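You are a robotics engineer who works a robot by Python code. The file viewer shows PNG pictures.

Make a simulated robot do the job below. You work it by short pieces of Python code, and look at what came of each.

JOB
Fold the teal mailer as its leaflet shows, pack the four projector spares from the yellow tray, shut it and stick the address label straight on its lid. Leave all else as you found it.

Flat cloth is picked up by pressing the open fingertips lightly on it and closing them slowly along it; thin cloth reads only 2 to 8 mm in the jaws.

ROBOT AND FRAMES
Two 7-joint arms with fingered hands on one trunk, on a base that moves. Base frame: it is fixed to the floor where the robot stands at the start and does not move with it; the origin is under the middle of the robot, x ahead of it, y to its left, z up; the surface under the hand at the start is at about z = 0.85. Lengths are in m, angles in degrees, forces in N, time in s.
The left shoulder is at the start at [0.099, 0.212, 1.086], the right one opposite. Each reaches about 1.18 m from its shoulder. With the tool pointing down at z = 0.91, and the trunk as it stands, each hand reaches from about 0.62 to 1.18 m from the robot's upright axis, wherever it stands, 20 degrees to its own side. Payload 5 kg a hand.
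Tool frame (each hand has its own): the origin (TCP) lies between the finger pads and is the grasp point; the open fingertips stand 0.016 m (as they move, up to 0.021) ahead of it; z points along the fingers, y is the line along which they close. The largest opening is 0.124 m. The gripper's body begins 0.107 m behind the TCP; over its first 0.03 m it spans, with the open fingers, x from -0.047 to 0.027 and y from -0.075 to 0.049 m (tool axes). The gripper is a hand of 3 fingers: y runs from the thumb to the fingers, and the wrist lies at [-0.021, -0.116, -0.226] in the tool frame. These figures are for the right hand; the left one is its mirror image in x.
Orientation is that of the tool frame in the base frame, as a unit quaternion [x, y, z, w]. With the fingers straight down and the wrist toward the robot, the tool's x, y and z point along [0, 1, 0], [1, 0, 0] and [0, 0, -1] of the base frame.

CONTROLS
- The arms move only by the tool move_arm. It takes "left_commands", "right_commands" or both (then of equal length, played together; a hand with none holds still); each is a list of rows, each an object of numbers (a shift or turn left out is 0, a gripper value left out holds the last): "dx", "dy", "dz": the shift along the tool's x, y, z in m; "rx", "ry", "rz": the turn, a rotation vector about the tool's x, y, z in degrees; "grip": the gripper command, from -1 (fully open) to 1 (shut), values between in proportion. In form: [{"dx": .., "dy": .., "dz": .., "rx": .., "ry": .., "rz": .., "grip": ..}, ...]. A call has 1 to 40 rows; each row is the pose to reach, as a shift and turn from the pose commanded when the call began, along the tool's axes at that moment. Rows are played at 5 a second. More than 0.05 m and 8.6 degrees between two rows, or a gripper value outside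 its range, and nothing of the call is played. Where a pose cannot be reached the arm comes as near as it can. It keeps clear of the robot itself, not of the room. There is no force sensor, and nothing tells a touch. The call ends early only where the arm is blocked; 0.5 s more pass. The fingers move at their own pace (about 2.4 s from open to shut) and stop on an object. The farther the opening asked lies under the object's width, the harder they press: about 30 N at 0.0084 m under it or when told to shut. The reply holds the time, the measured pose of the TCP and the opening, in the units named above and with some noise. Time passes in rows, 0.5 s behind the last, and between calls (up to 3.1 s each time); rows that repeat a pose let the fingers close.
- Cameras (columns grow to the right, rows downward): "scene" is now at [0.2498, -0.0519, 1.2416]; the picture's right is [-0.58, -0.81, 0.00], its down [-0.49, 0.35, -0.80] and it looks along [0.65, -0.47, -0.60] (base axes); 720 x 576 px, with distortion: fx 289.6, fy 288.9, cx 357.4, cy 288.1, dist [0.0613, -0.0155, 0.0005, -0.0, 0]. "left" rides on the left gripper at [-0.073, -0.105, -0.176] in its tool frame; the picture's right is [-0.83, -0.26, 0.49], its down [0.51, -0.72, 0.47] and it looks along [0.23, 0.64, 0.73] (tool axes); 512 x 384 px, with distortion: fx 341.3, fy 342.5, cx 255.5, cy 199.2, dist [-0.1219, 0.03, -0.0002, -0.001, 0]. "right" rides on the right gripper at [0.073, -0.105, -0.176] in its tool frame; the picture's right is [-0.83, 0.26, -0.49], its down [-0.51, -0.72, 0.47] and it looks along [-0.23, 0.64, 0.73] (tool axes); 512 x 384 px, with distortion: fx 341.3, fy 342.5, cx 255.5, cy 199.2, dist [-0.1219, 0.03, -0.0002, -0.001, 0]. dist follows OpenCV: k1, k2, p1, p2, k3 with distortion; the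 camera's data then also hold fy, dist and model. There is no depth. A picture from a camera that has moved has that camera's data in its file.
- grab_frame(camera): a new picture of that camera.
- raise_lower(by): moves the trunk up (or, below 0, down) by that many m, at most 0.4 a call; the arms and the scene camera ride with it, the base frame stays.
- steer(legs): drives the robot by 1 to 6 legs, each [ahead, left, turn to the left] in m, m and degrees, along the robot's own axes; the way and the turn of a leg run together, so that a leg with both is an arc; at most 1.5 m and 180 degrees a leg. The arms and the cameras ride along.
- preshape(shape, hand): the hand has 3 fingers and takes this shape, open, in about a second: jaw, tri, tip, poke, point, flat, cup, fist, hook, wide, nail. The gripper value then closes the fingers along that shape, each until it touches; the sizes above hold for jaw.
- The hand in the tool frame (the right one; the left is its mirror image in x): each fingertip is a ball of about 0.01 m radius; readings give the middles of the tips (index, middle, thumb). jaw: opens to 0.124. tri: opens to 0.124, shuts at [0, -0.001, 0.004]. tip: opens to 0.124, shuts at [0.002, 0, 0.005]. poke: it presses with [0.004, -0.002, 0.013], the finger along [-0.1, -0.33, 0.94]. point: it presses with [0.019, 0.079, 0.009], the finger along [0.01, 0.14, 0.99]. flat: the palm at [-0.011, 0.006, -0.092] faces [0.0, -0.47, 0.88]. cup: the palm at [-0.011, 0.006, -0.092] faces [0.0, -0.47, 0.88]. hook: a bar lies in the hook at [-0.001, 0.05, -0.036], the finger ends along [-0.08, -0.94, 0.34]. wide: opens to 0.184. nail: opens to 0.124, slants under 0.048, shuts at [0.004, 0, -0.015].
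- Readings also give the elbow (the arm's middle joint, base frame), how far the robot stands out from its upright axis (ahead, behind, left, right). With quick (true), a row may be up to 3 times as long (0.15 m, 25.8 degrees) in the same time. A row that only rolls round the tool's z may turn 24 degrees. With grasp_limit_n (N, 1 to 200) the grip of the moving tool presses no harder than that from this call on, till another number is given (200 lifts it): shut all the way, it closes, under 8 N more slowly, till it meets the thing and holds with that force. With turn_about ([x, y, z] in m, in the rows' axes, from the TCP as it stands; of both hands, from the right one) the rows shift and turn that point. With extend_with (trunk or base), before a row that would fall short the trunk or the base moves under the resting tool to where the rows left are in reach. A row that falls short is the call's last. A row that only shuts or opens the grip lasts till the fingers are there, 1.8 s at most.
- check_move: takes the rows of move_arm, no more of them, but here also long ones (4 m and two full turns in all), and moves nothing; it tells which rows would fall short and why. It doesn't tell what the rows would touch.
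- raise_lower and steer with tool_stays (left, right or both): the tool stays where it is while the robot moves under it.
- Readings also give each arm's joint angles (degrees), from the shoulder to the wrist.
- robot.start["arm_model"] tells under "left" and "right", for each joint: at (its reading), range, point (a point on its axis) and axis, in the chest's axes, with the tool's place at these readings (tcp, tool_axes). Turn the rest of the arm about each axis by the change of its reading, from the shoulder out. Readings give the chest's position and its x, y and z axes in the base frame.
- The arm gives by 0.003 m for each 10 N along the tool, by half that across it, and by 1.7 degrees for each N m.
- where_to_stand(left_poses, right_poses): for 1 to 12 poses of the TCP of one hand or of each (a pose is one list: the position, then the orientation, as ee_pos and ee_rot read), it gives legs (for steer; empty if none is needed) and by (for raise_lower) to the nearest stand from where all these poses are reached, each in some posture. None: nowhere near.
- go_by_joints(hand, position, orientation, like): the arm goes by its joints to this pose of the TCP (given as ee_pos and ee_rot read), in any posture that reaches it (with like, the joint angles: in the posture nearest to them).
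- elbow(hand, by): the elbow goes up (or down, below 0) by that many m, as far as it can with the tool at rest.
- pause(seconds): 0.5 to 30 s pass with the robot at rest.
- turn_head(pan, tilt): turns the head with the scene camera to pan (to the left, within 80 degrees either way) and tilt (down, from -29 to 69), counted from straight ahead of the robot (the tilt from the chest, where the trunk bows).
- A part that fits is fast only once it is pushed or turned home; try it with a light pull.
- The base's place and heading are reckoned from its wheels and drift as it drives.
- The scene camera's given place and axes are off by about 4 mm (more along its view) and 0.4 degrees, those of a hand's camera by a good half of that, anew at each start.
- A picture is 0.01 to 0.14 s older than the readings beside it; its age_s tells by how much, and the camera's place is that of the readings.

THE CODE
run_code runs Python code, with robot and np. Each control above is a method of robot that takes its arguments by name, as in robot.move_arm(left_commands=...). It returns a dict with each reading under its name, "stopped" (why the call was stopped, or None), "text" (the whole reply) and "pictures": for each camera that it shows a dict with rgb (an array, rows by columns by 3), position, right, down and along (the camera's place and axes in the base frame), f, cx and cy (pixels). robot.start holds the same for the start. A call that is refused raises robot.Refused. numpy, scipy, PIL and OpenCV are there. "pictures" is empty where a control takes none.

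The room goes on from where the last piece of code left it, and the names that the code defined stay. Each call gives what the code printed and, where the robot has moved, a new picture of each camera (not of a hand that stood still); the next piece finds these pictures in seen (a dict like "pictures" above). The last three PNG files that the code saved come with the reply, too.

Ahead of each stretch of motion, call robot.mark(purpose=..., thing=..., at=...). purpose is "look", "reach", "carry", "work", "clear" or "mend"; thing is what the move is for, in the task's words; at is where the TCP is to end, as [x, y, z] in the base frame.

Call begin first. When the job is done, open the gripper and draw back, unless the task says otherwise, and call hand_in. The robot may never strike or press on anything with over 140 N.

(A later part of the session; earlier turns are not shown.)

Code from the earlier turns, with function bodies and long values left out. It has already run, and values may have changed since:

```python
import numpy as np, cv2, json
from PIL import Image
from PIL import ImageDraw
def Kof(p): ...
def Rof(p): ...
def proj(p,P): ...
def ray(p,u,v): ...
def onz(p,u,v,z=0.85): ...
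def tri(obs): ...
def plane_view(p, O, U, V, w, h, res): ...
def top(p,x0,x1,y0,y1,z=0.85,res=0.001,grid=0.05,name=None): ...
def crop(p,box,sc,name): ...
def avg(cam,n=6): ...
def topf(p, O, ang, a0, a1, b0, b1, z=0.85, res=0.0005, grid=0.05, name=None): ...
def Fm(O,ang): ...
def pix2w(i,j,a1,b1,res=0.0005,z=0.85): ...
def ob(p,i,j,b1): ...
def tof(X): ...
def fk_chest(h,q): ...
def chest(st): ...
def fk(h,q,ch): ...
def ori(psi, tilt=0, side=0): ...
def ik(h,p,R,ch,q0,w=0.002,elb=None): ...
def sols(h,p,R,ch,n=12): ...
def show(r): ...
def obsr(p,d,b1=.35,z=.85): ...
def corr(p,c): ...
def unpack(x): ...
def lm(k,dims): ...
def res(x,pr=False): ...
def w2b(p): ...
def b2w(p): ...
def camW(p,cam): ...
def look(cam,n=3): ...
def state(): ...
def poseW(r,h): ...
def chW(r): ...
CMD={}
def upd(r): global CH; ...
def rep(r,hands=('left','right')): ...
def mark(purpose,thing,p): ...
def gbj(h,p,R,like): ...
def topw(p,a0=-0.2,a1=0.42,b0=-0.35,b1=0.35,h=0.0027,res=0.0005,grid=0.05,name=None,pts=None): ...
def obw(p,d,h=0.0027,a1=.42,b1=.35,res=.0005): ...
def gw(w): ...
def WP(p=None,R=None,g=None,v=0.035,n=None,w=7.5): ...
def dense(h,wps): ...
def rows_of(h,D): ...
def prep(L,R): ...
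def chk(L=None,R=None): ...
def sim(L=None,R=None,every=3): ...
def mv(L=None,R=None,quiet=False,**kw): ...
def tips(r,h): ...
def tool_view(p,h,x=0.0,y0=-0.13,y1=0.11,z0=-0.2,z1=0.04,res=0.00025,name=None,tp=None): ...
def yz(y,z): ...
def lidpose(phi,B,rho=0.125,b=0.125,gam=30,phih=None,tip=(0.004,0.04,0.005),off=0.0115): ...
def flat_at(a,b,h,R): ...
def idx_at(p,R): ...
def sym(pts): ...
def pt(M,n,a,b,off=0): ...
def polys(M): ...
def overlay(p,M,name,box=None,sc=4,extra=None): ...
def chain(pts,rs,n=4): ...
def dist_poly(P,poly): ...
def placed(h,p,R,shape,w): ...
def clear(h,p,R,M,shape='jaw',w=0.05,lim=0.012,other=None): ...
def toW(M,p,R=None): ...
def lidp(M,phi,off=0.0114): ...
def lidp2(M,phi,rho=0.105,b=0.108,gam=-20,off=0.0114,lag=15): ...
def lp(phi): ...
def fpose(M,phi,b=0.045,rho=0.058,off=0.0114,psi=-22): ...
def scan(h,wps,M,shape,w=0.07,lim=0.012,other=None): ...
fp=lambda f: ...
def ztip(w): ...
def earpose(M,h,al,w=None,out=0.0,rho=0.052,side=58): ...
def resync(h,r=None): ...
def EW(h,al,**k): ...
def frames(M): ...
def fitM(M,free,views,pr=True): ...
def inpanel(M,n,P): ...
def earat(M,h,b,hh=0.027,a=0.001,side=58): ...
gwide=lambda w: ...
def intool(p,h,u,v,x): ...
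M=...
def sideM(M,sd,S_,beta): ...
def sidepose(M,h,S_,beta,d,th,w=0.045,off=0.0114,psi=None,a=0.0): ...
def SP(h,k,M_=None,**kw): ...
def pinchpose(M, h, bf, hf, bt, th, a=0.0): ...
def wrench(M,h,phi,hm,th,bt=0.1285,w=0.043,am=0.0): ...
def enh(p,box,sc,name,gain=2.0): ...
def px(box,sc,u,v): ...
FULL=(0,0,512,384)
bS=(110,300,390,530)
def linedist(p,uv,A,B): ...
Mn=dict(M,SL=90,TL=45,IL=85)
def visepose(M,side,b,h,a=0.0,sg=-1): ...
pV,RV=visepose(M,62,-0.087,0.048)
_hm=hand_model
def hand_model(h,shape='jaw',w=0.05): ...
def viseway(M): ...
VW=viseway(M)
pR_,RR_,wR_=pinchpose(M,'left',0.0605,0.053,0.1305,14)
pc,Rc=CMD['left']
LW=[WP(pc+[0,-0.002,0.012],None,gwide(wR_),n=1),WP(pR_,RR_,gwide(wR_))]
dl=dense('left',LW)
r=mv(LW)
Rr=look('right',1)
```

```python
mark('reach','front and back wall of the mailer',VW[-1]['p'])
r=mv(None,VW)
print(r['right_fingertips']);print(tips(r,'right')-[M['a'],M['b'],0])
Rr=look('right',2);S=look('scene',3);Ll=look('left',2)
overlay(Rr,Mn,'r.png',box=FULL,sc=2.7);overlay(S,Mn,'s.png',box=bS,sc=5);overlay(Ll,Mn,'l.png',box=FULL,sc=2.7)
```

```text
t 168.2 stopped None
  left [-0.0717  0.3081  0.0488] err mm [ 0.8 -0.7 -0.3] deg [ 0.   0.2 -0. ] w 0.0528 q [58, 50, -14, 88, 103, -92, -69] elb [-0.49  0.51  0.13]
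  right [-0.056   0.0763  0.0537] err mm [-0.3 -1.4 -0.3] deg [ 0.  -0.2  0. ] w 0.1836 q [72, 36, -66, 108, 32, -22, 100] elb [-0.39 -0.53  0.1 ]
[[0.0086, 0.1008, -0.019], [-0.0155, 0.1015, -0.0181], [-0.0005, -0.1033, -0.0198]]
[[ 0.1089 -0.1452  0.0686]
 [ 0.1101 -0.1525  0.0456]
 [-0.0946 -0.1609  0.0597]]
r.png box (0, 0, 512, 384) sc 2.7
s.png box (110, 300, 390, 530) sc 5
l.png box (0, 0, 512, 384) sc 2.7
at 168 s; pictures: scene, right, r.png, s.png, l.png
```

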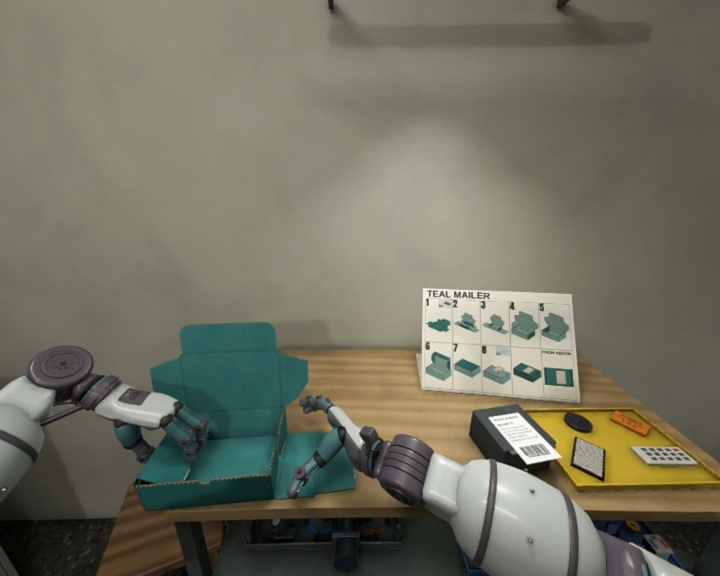

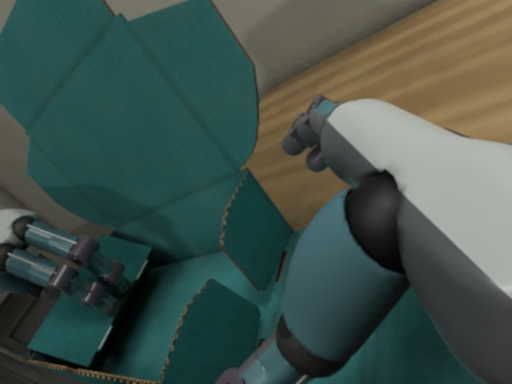

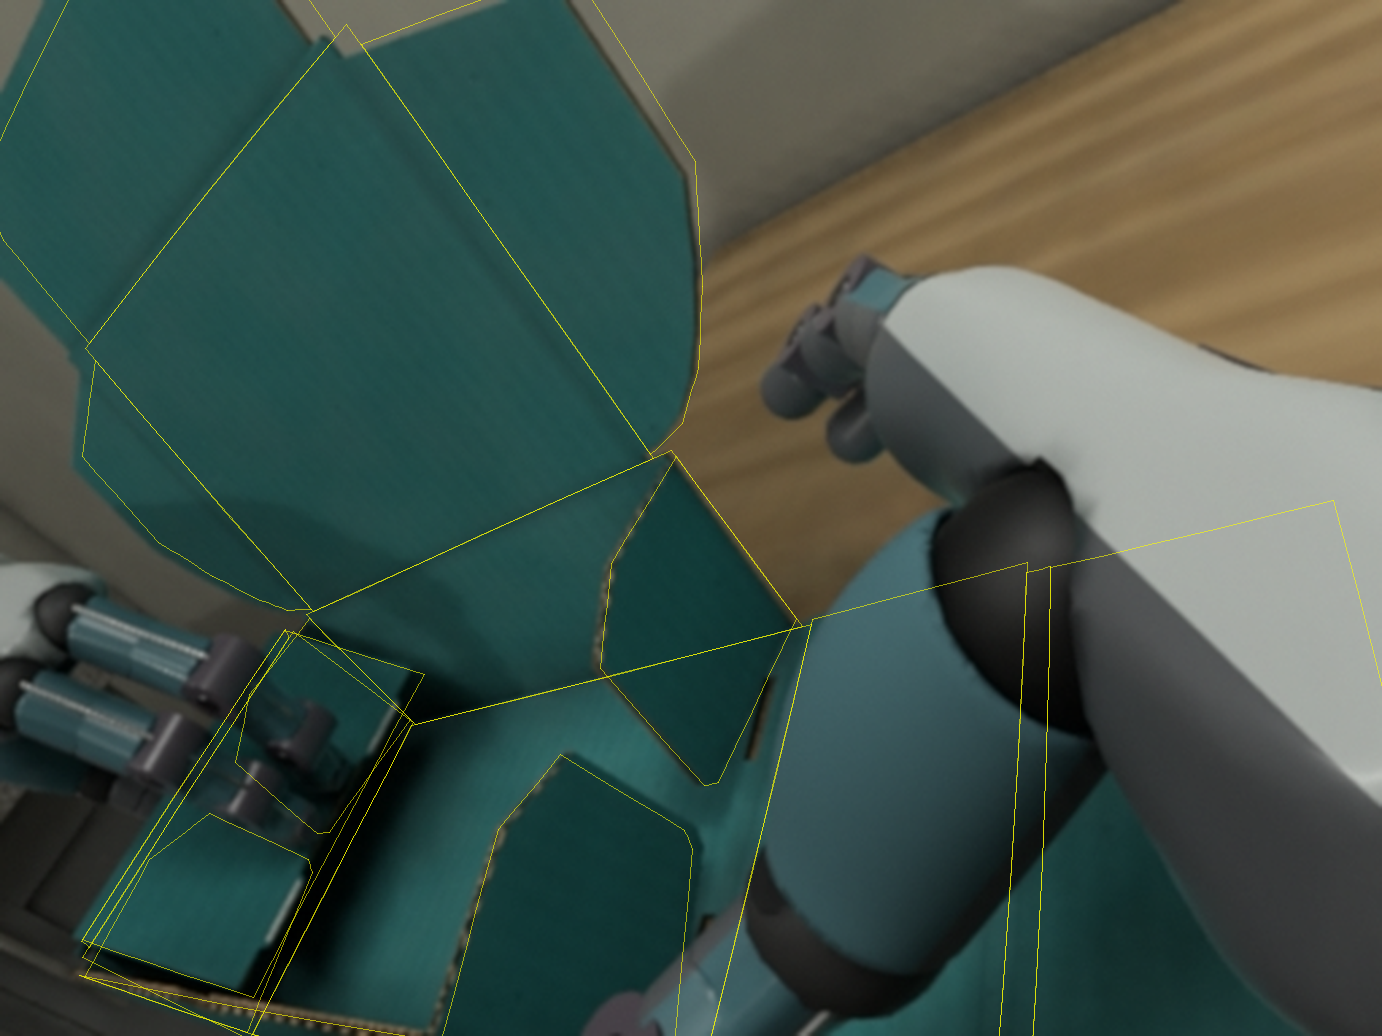

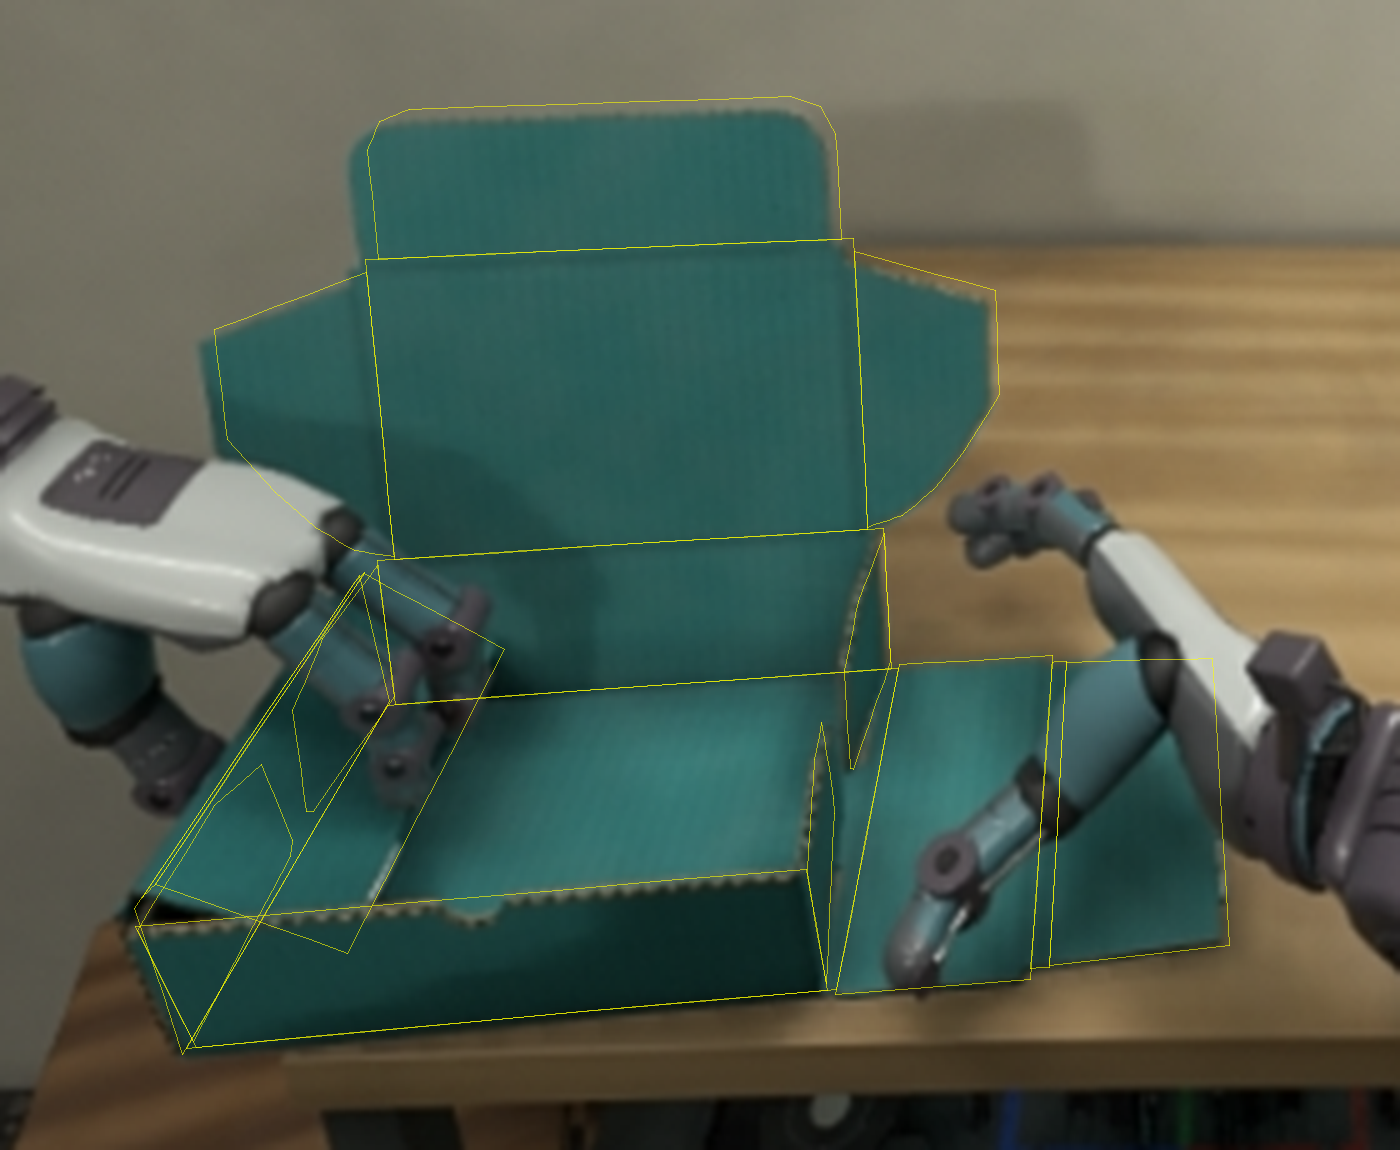

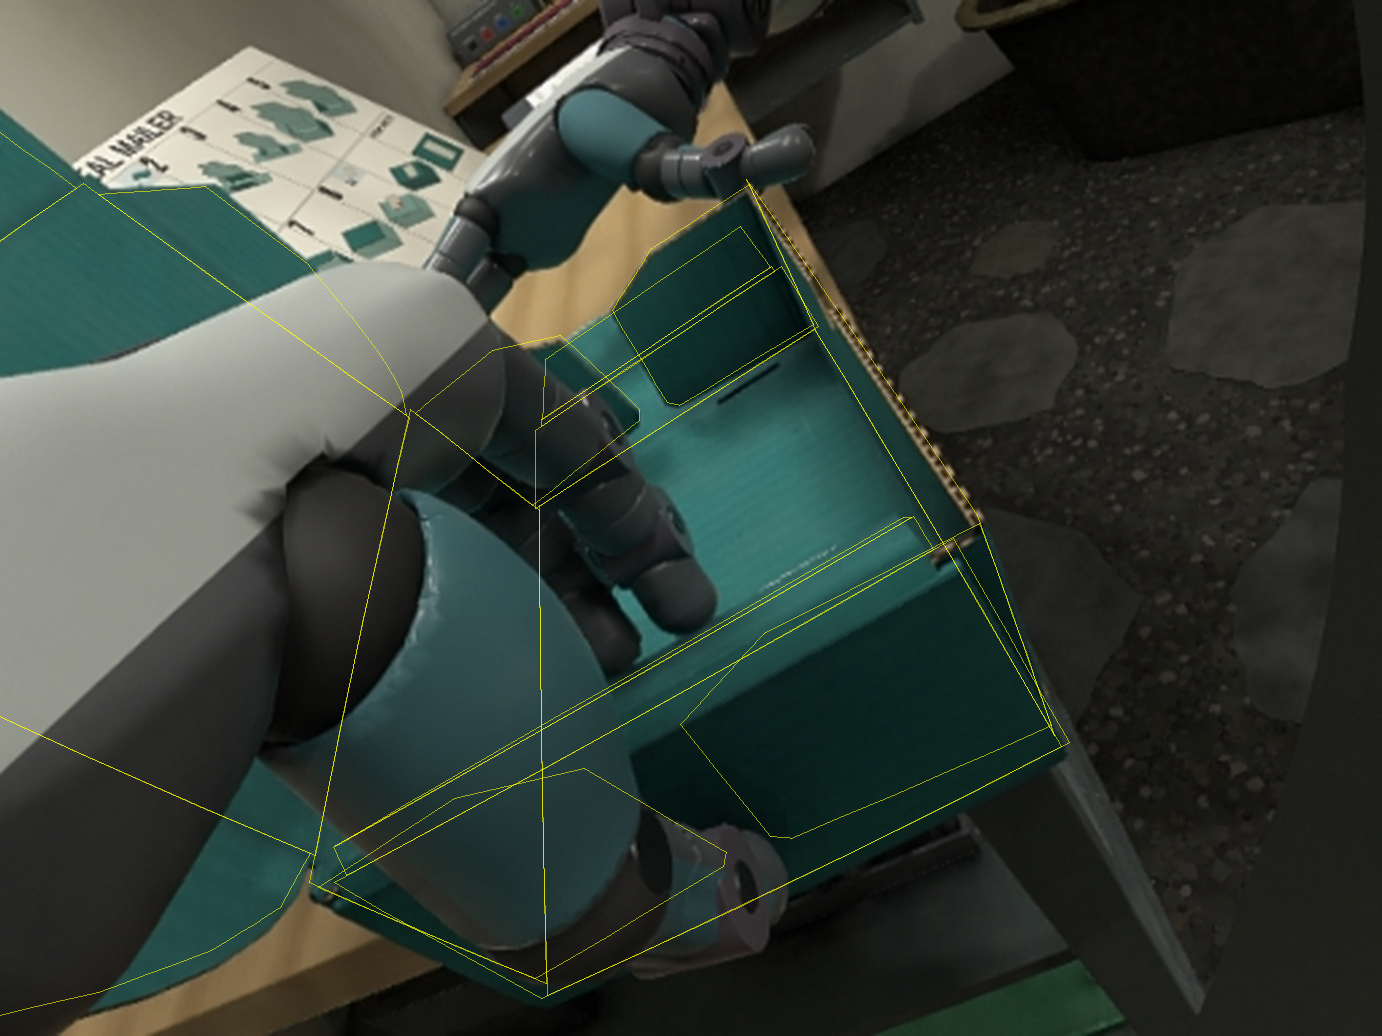

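```python
S4=S
M.update(b=0.2142,a=-0.064,lid=0)
pV,RV=visepose(M,70,-0.098,0.049,0.001)
mark('work','front and back wall of the mailer',pV)
r=mv(None,[WP(pV,RV,-1,v=0.015),WP(g=gwide(0.138)),WP(n=6)],grasp_limit_n=25)
print(r['right_fingertips']);print(tips(r,'right')-[M['a'],M['b'],0])
Mn=dict(M,SL=90,TL=45,IL=83,F=90,K=90)
Rr=look('right',2);S=look('scene',3)
overlay(Rr,Mn,'r.png',box=FULL,sc=2.7);overlay(S,Mn,'s.png',box=bS,sc=5)
```

```text
t 171.1 stopped None
  left [-0.0717  0.3082  0.0487] err mm [ 0.9 -0.6 -0.4] deg [ 0.   0.2 -0. ] w 0.0529 q [58, 50, -14, 88, 103, -92, -69] elb [-0.49  0.51  0.13]
  right [-0.0573  0.1152  0.0494] err mm [ 0.  -1.2  0.4] deg [ 0.1 -0.1 -0. ] w 0.1619 q [71, 31, -66, 106, 28, -24, 101] elb [-0.38 -0.49  0.08]
[[0.0086, 0.0836, -0.0053], [-0.0149, 0.0861, -0.0049], [0.0003, -0.0924, -0.0093]]
[[ 0.0902 -0.0962  0.0595]
 [ 0.0932 -0.1037  0.0373]
 [-0.0851 -0.1129  0.0526]]
r.png box (0, 0, 512, 384) sc 2.7
s.png box (110, 300, 390, 530) sc 5
at 171 s; pictures: scene, right, r.png, s.png
```

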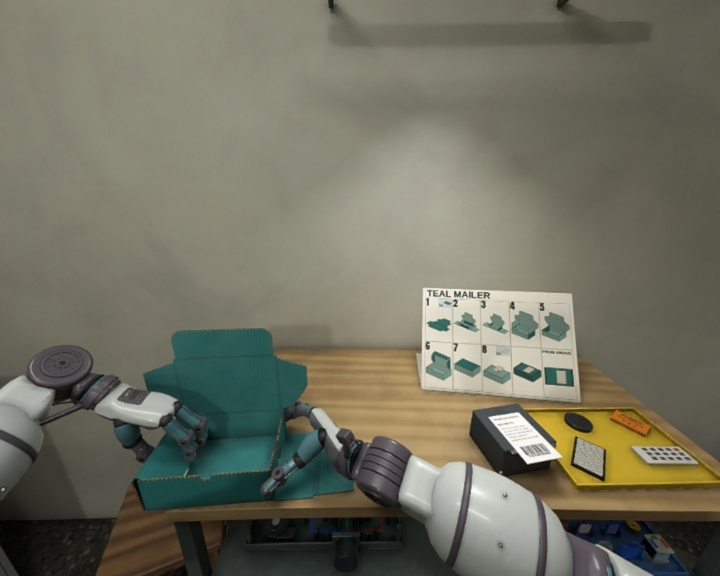

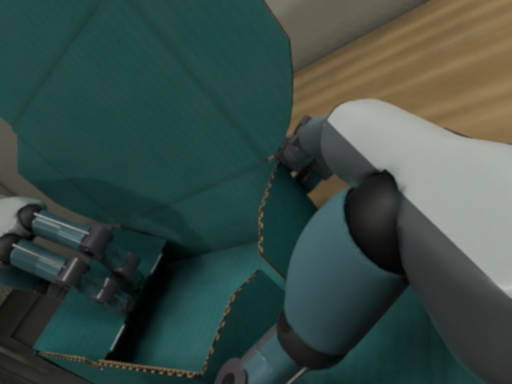

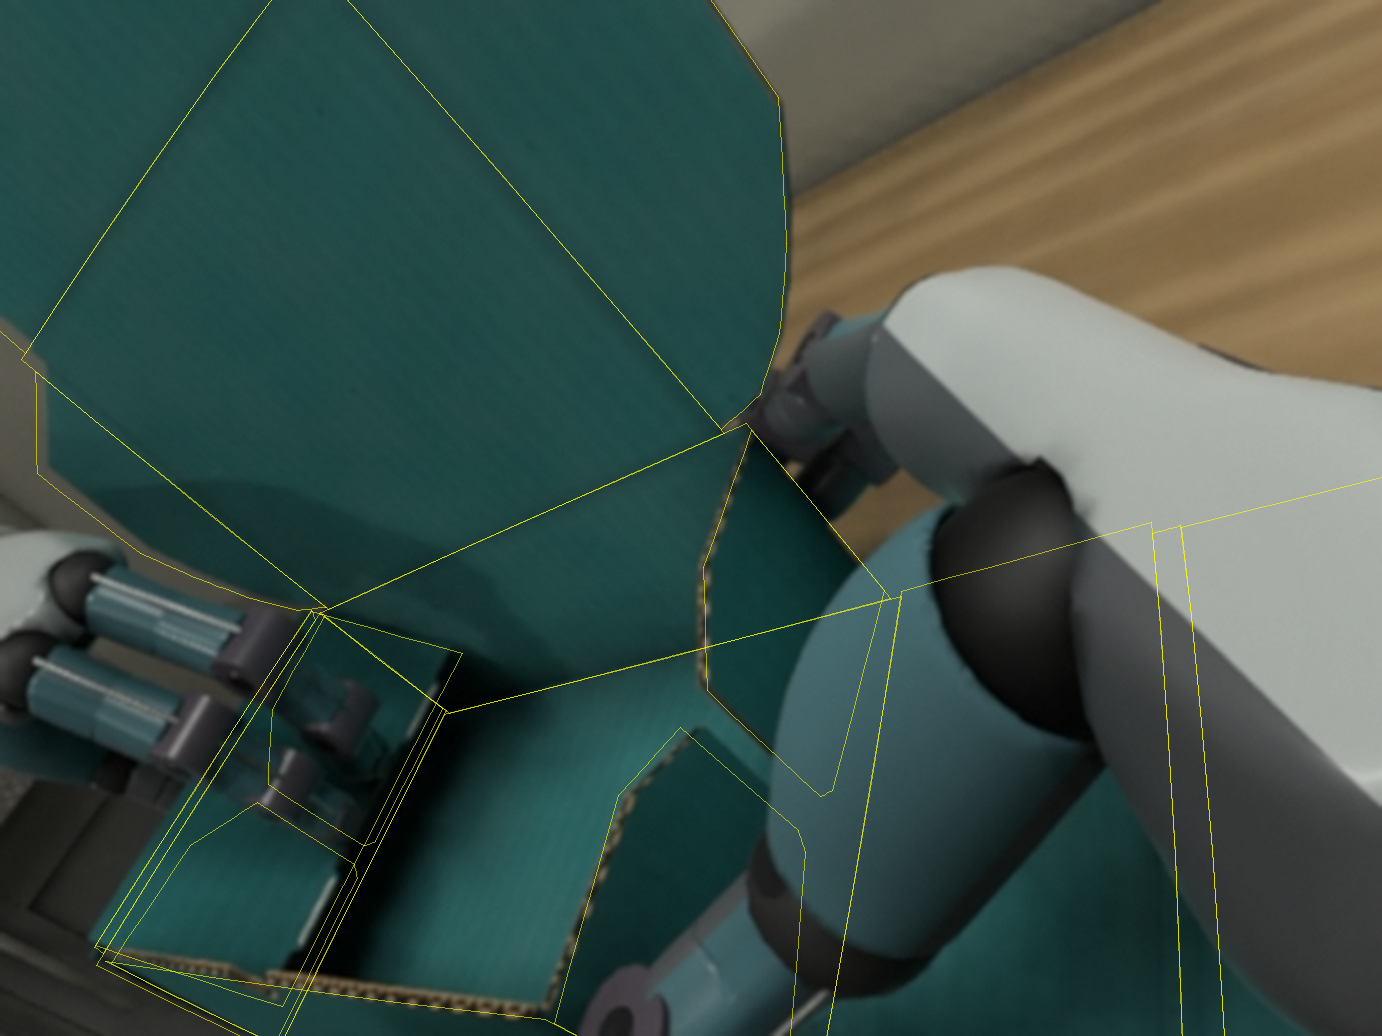

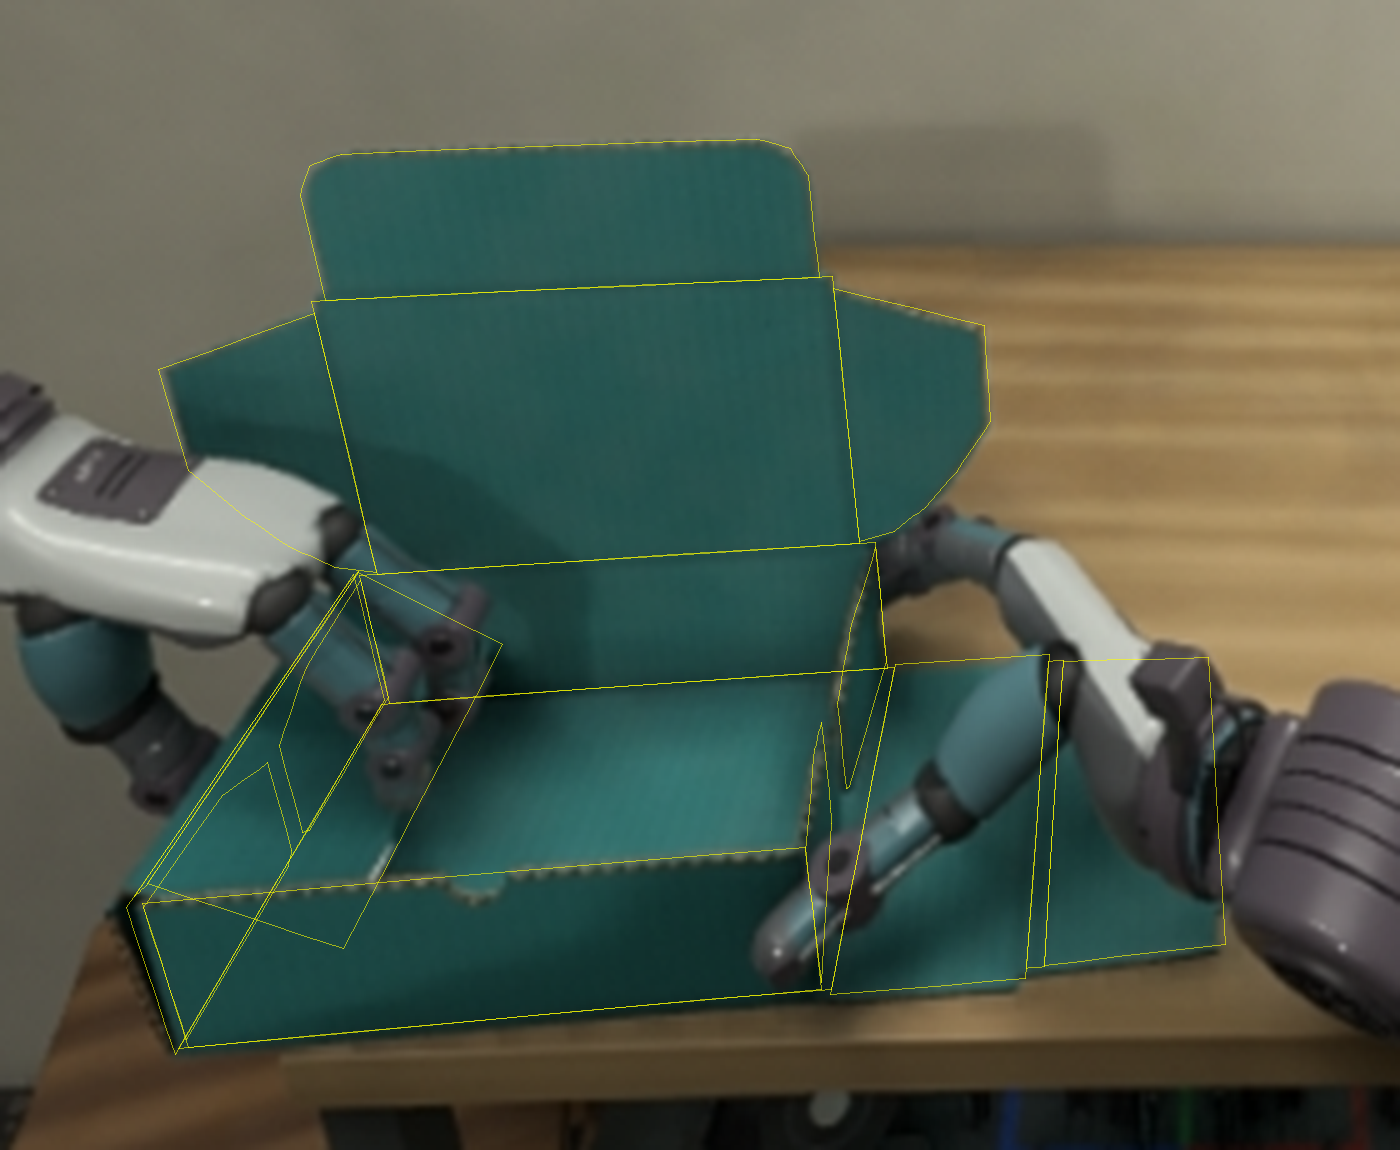

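```python
M.update(a=-0.0655,b=0.2142,yaw=2.5,F=90,K=90)
pa,Ra,wa=pinchpose(M,'left',0.064,0.043,0.128,7,a=0.0)
pb,Rb,wb=pinchpose(M,'left',0.072,0.038,0.128,3,a=0.0)
print(pa,wa,pb,wb,CMD['left'][0])
mark('work','left inner side wall',pb)
r=mv([WP(pa,Ra,gwide(wa)),WP(pb,Rb,gwide(0.025)),WP(n=5)],grasp_limit_n=200)
print(r['left_fingertips']);print(tips(r,'left')-[M['a'],M['b'],0])
Mn=dict(M,SL=90,TL=80,IL=80)
Rr=look('right',2);Ll=look('left',2)
overlay(Rr,Mn,'r.png',box=(0,180,240,384),sc=5);overlay(Ll,Mn,'l.png',box=FULL,sc=2.7)
```

```text
[-0.0732  0.3106  0.044 ] 0.04448062882936629 [-0.0734  0.3142  0.0415] 0.03607685137588358 [-0.0726  0.3088  0.0491]
t 173.0 stopped None
  left [-0.0717  0.3175  0.0396] err mm [ 1.7  3.3 -1.9] deg [ 0.3 -0.2 -0. ] w 0.0289 q [61, 52, -19, 91, 95, -94, -66] elb [-0.48  0.52  0.14]
  right [-0.0562  0.1144  0.0488] err mm [ 1.2 -2.1 -0.2] deg [ 0.1 -0.3 -0.1] w 0.1465 q [71, 31, -66, 106, 28, -24, 101] elb [-0.38 -0.5   0.08]
[[-0.0083, 0.0197, 0.0039], [0.0157, 0.0219, 0.0027], [0.0005, -0.0236, 0.0029]]
[[-0.0136  0.0831  0.0366]
 [ 0.0104  0.082   0.038 ]
 [-0.0067  0.1268  0.0356]]
r.png box (0, 180, 240, 384) sc 5
l.png box (0, 0, 512, 384) sc 2.7
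at 173 s; pictures: scene, right, left, r.png, l.png
```

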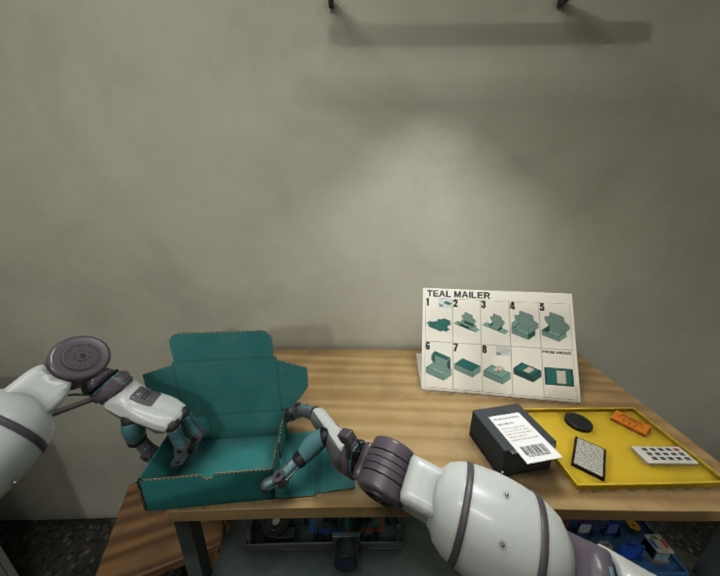

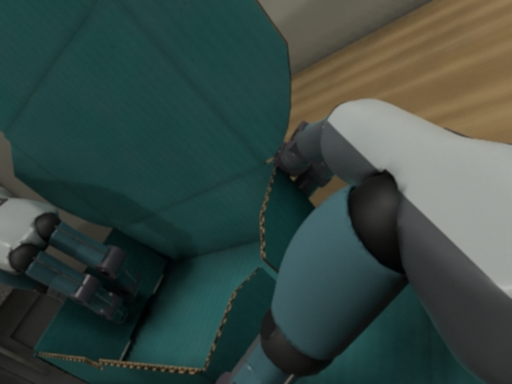

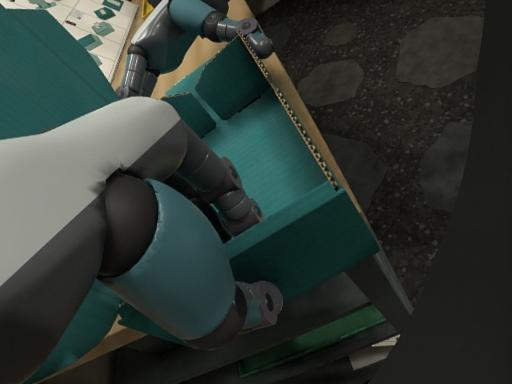

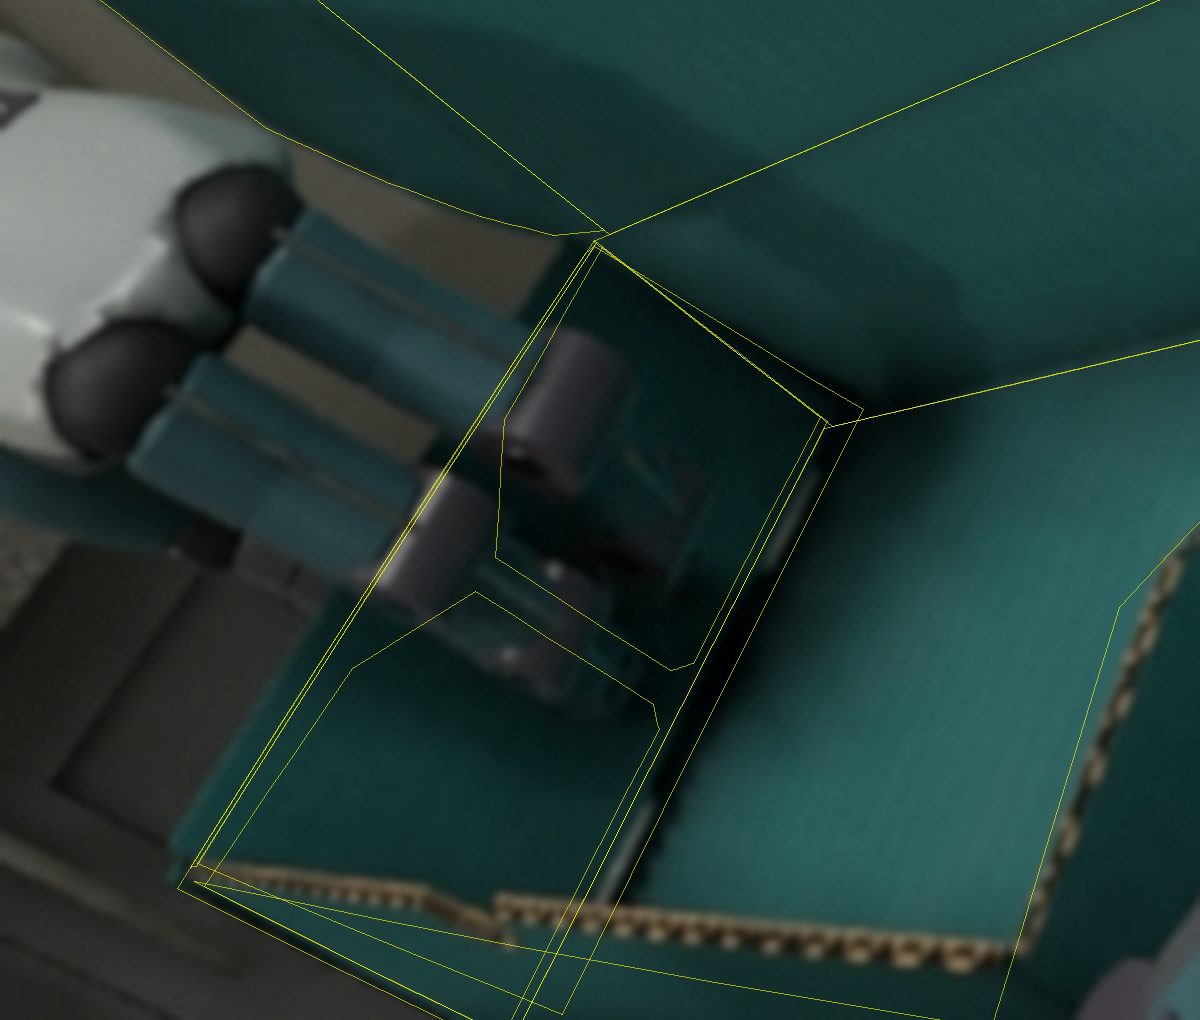

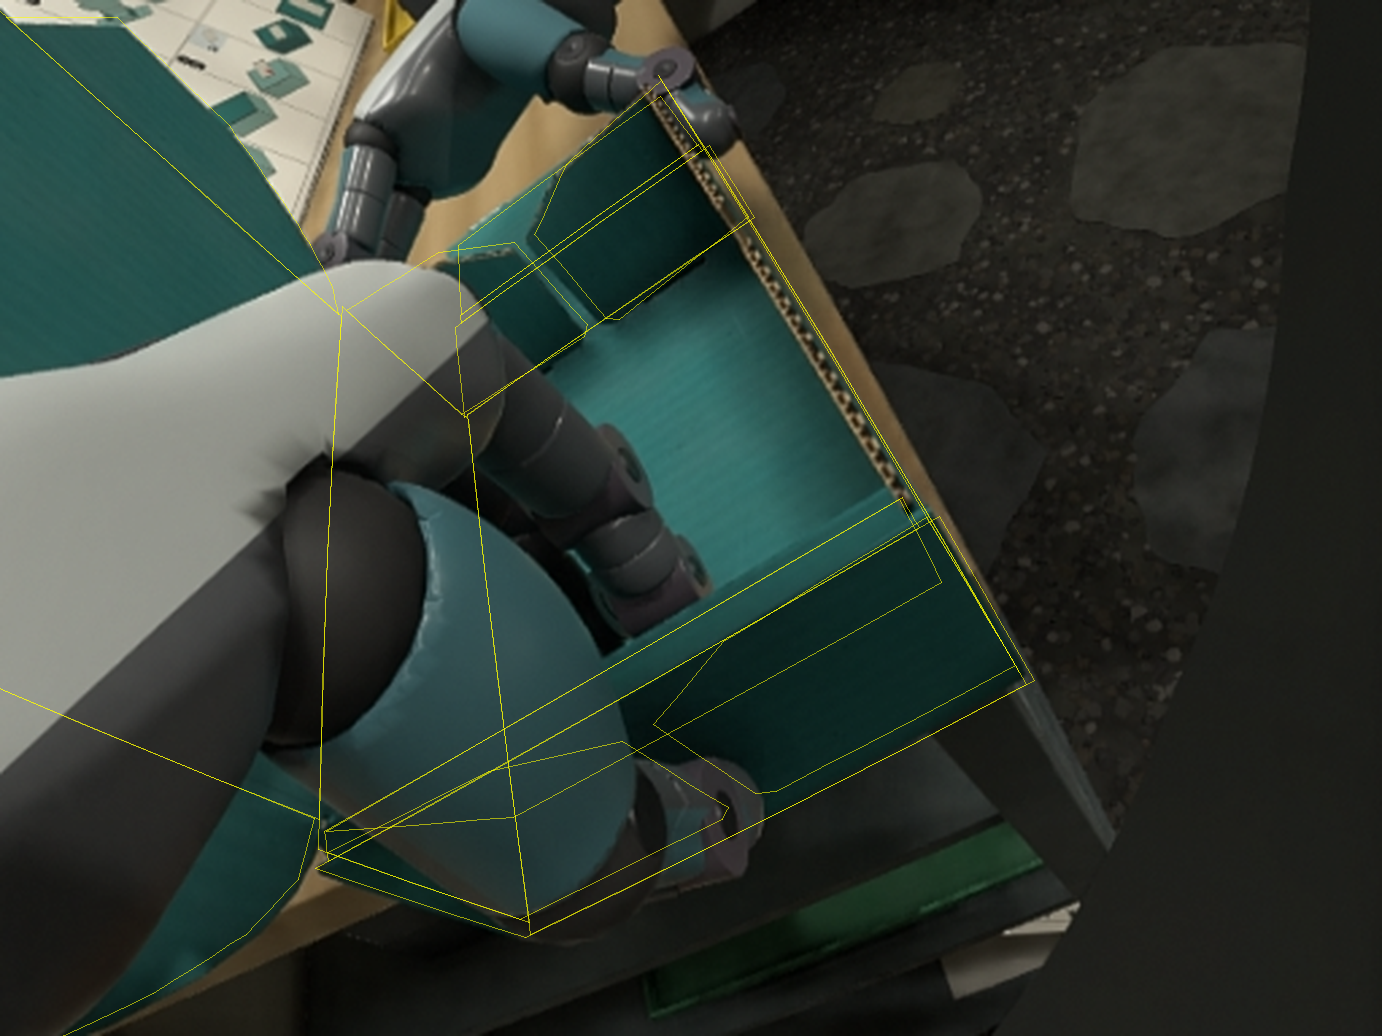

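```python
pa,Ra,wa=pinchpose(M,'left',0.085,0.032,0.128,1,a=0.0)
pb,Rb,wb=pinchpose(M,'left',0.096,0.029,0.128,0,a=0.0)
print(pa,wa,pb,wb,CMD['left'][0])
r=mv([WP(pa,Ra,1.0),WP(pb,Rb,1.0,n=3),WP(n=4)])
print(r['left_fingertips']);print(tips(r,'left')-[M['a'],M['b'],0])
Mn=dict(M,SL=90,TL=90,IL=90)
Rr=look('right',2);S=look('scene',3)
enh(Rr,(0,180,240,384),5,'r.png',3);overlay(S,Mn,'s.png',box=bS,sc=5)
```

```text
[-0.0736  0.3205  0.0366] 0.023006550105888025 [-0.0739  0.3259  0.034 ] 0.012 [-0.0734  0.3142  0.0415]
t 175.2 stopped None
  left [-0.0739  0.3287  0.0372] err mm [0.  2.8 3.2] deg [-0.2  0.1 -0.1] w 0.0136 q [62, 52, -20, 91, 94, -94, -67] elb [-0.48  0.52  0.15]
  right [-0.0564  0.1134  0.0513] err mm [ 1.  -3.   2.3] deg [ 0.2 -0.5 -0.3] w 0.1453 q [71, 31, -66, 106, 28, -24, 101] elb [-0.38 -0.49  0.08]
[[-0.0082, 0.0135, 0.0027], [0.0156, 0.014, 0.0036], [0.0007, -0.0123, 0.0008]]
[[-0.016   0.1007  0.0346]
 [ 0.0078  0.1012  0.0336]
 [-0.0082  0.1268  0.0363]]
s.png box (110, 300, 390, 530) sc 5
at 175 s; pictures: scene, left, r.png, s.png
```

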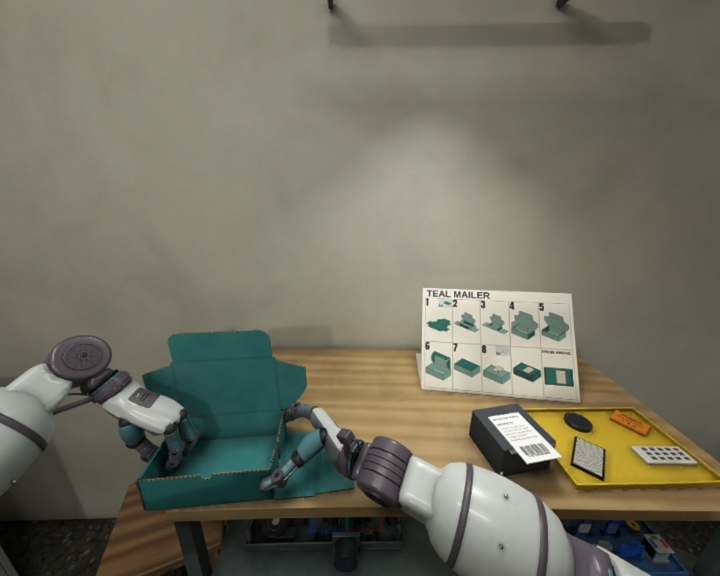

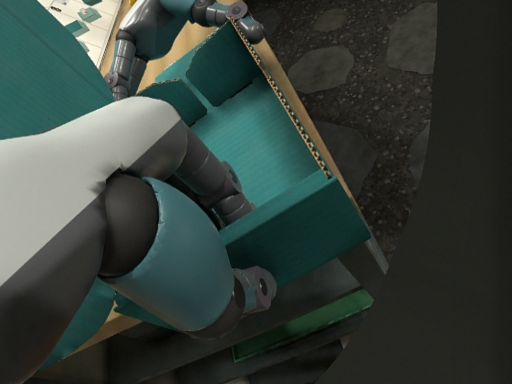

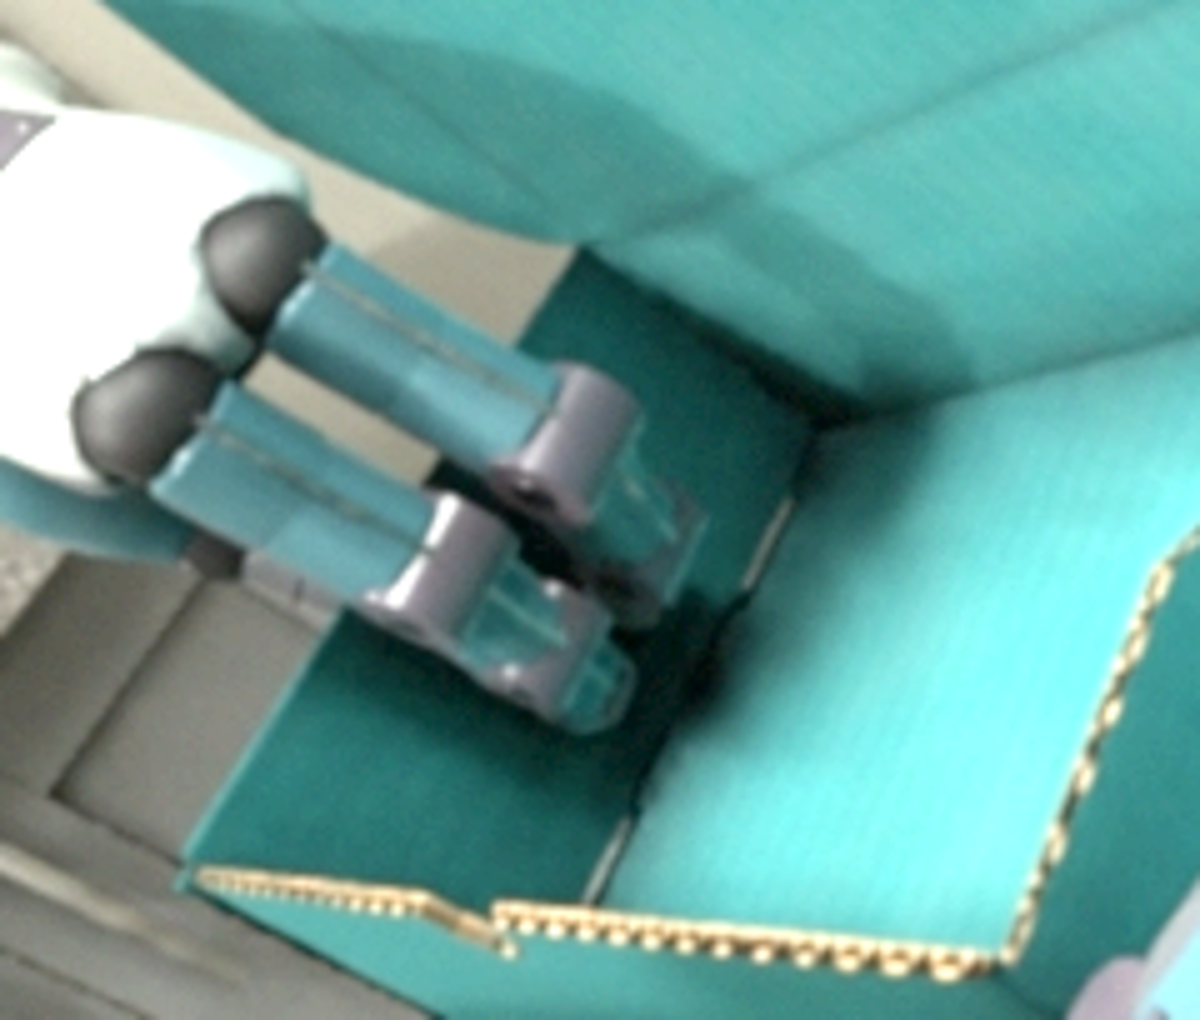

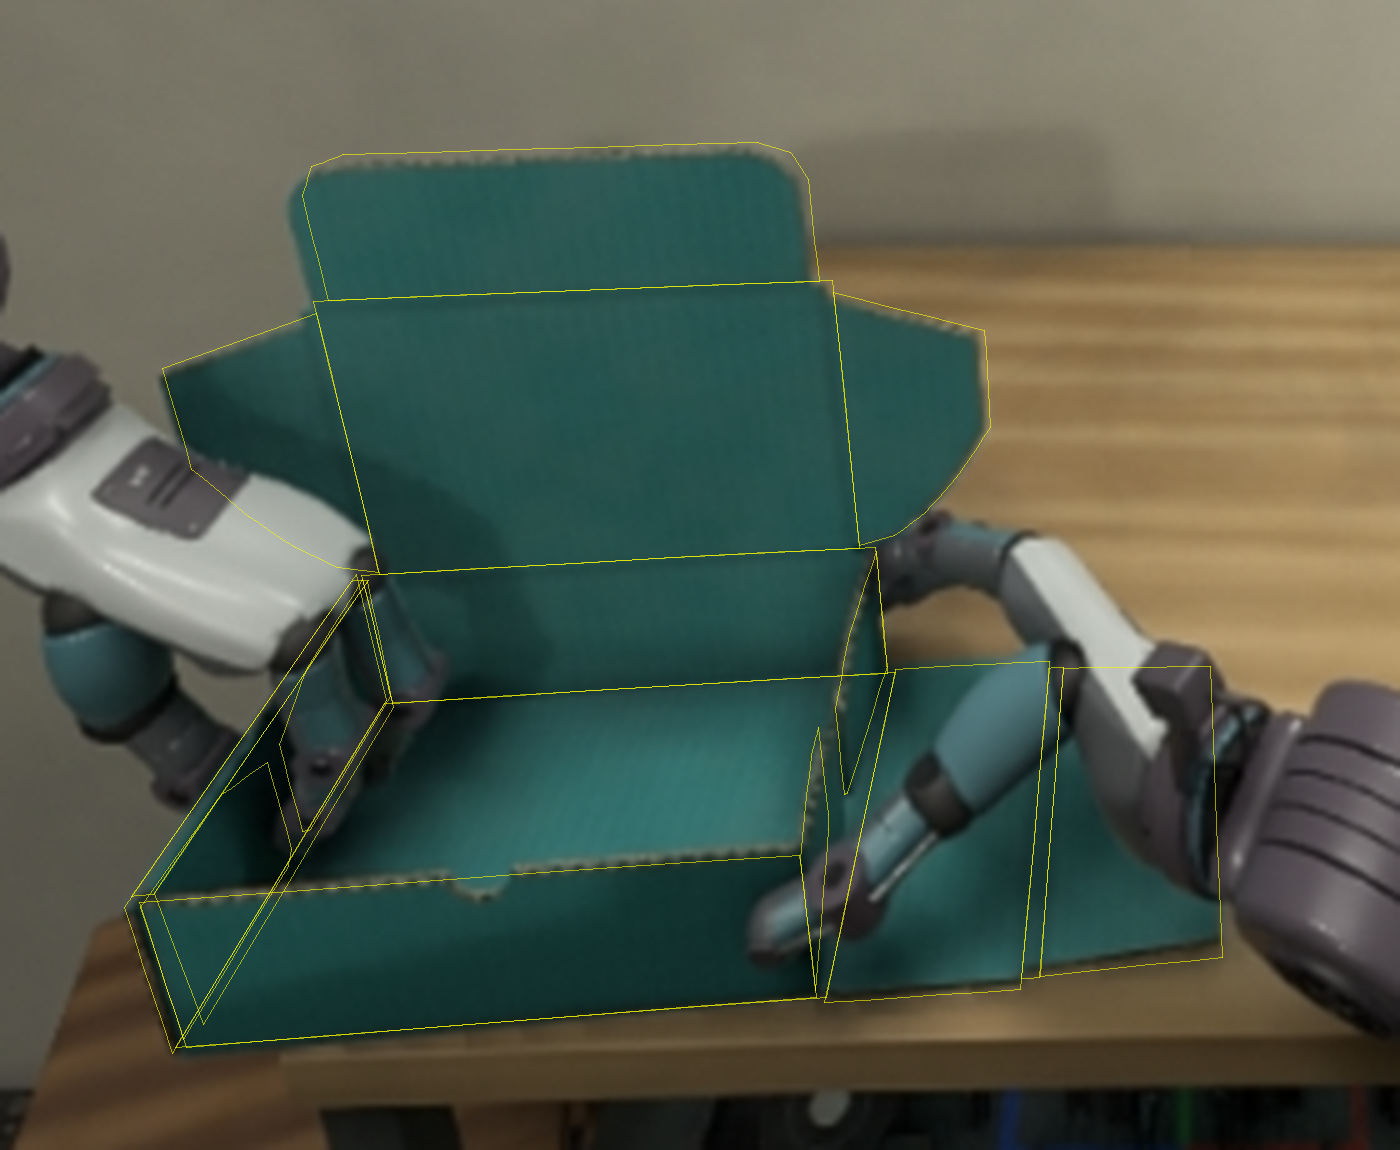

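```python
Rr=look('right',8);S=look('scene',6);Ll=look('left',3)
bx=(105,255,185,370)
enh(Rr,bx,10,'r.png',4)
im=Image.open('r.png');d=ImageDraw.Draw(im)
Mf=fitM(dict(Mn,roll=0,h=0),['a','b','yaw','roll','h','F','K'],[(Rr,(0,180,240,384),5,[('F',-0.1465,0.113,197,877),('F',-0.1465,-0.113,1010,962),('base',0.074,0.108,815,432),('SL',0.076,0.19,585,247)]),(S,bS,5,[('F',-0.1465,0.113,140,905),('F',-0.074,0.113,185,1052),('F',-0.1465,-0.113,800,847),('IR',-0.0686,-0.2675,1218,940),('lid',0.292,0.1056,303,312),('lid',0.292,-0.1056,828,283)])])
for a in(-0.0395,0.0395):
    P=np.array([pt(Mf,'base',a+da,0.1096+db,0.0014) for da,db in[(-.014,-.002),(.014,-.002),(.014,.002),(-.014,.002),(-.014,-.002)]])
    d.line([tuple(x) for x in (proj(Rr,P)+.5-bx[:2])*10],fill=(255,255,0))
im.save('r2.png');enh(S,(130,420,220,500),12,'s.png',3)
```

```text
{'a': -0.0637, 'b': 0.2168, 'yaw': 3.6, 'K': 91.4, 'lid': 0, 'wL': 2.0, 'SL': 90, 'F': 91.2, 'eFL': 90, 'eKL': 90, 'eFR': 98.2, 'eKR': 94.3, 'TL': 90, 'IL': 90, 'roll': 0.4, 'h': 0.0003} res [-0.1  0.7  0.2  0.1  3.4 -0.1 -0.2  0.6 -0.2 -1.4 -0.6 -1.1  0.3 -1.   0.1  0.4 -0.6 -1.  -0.3  0.1]
at 175 s; pictures: r.png, r2.png, s.png
```

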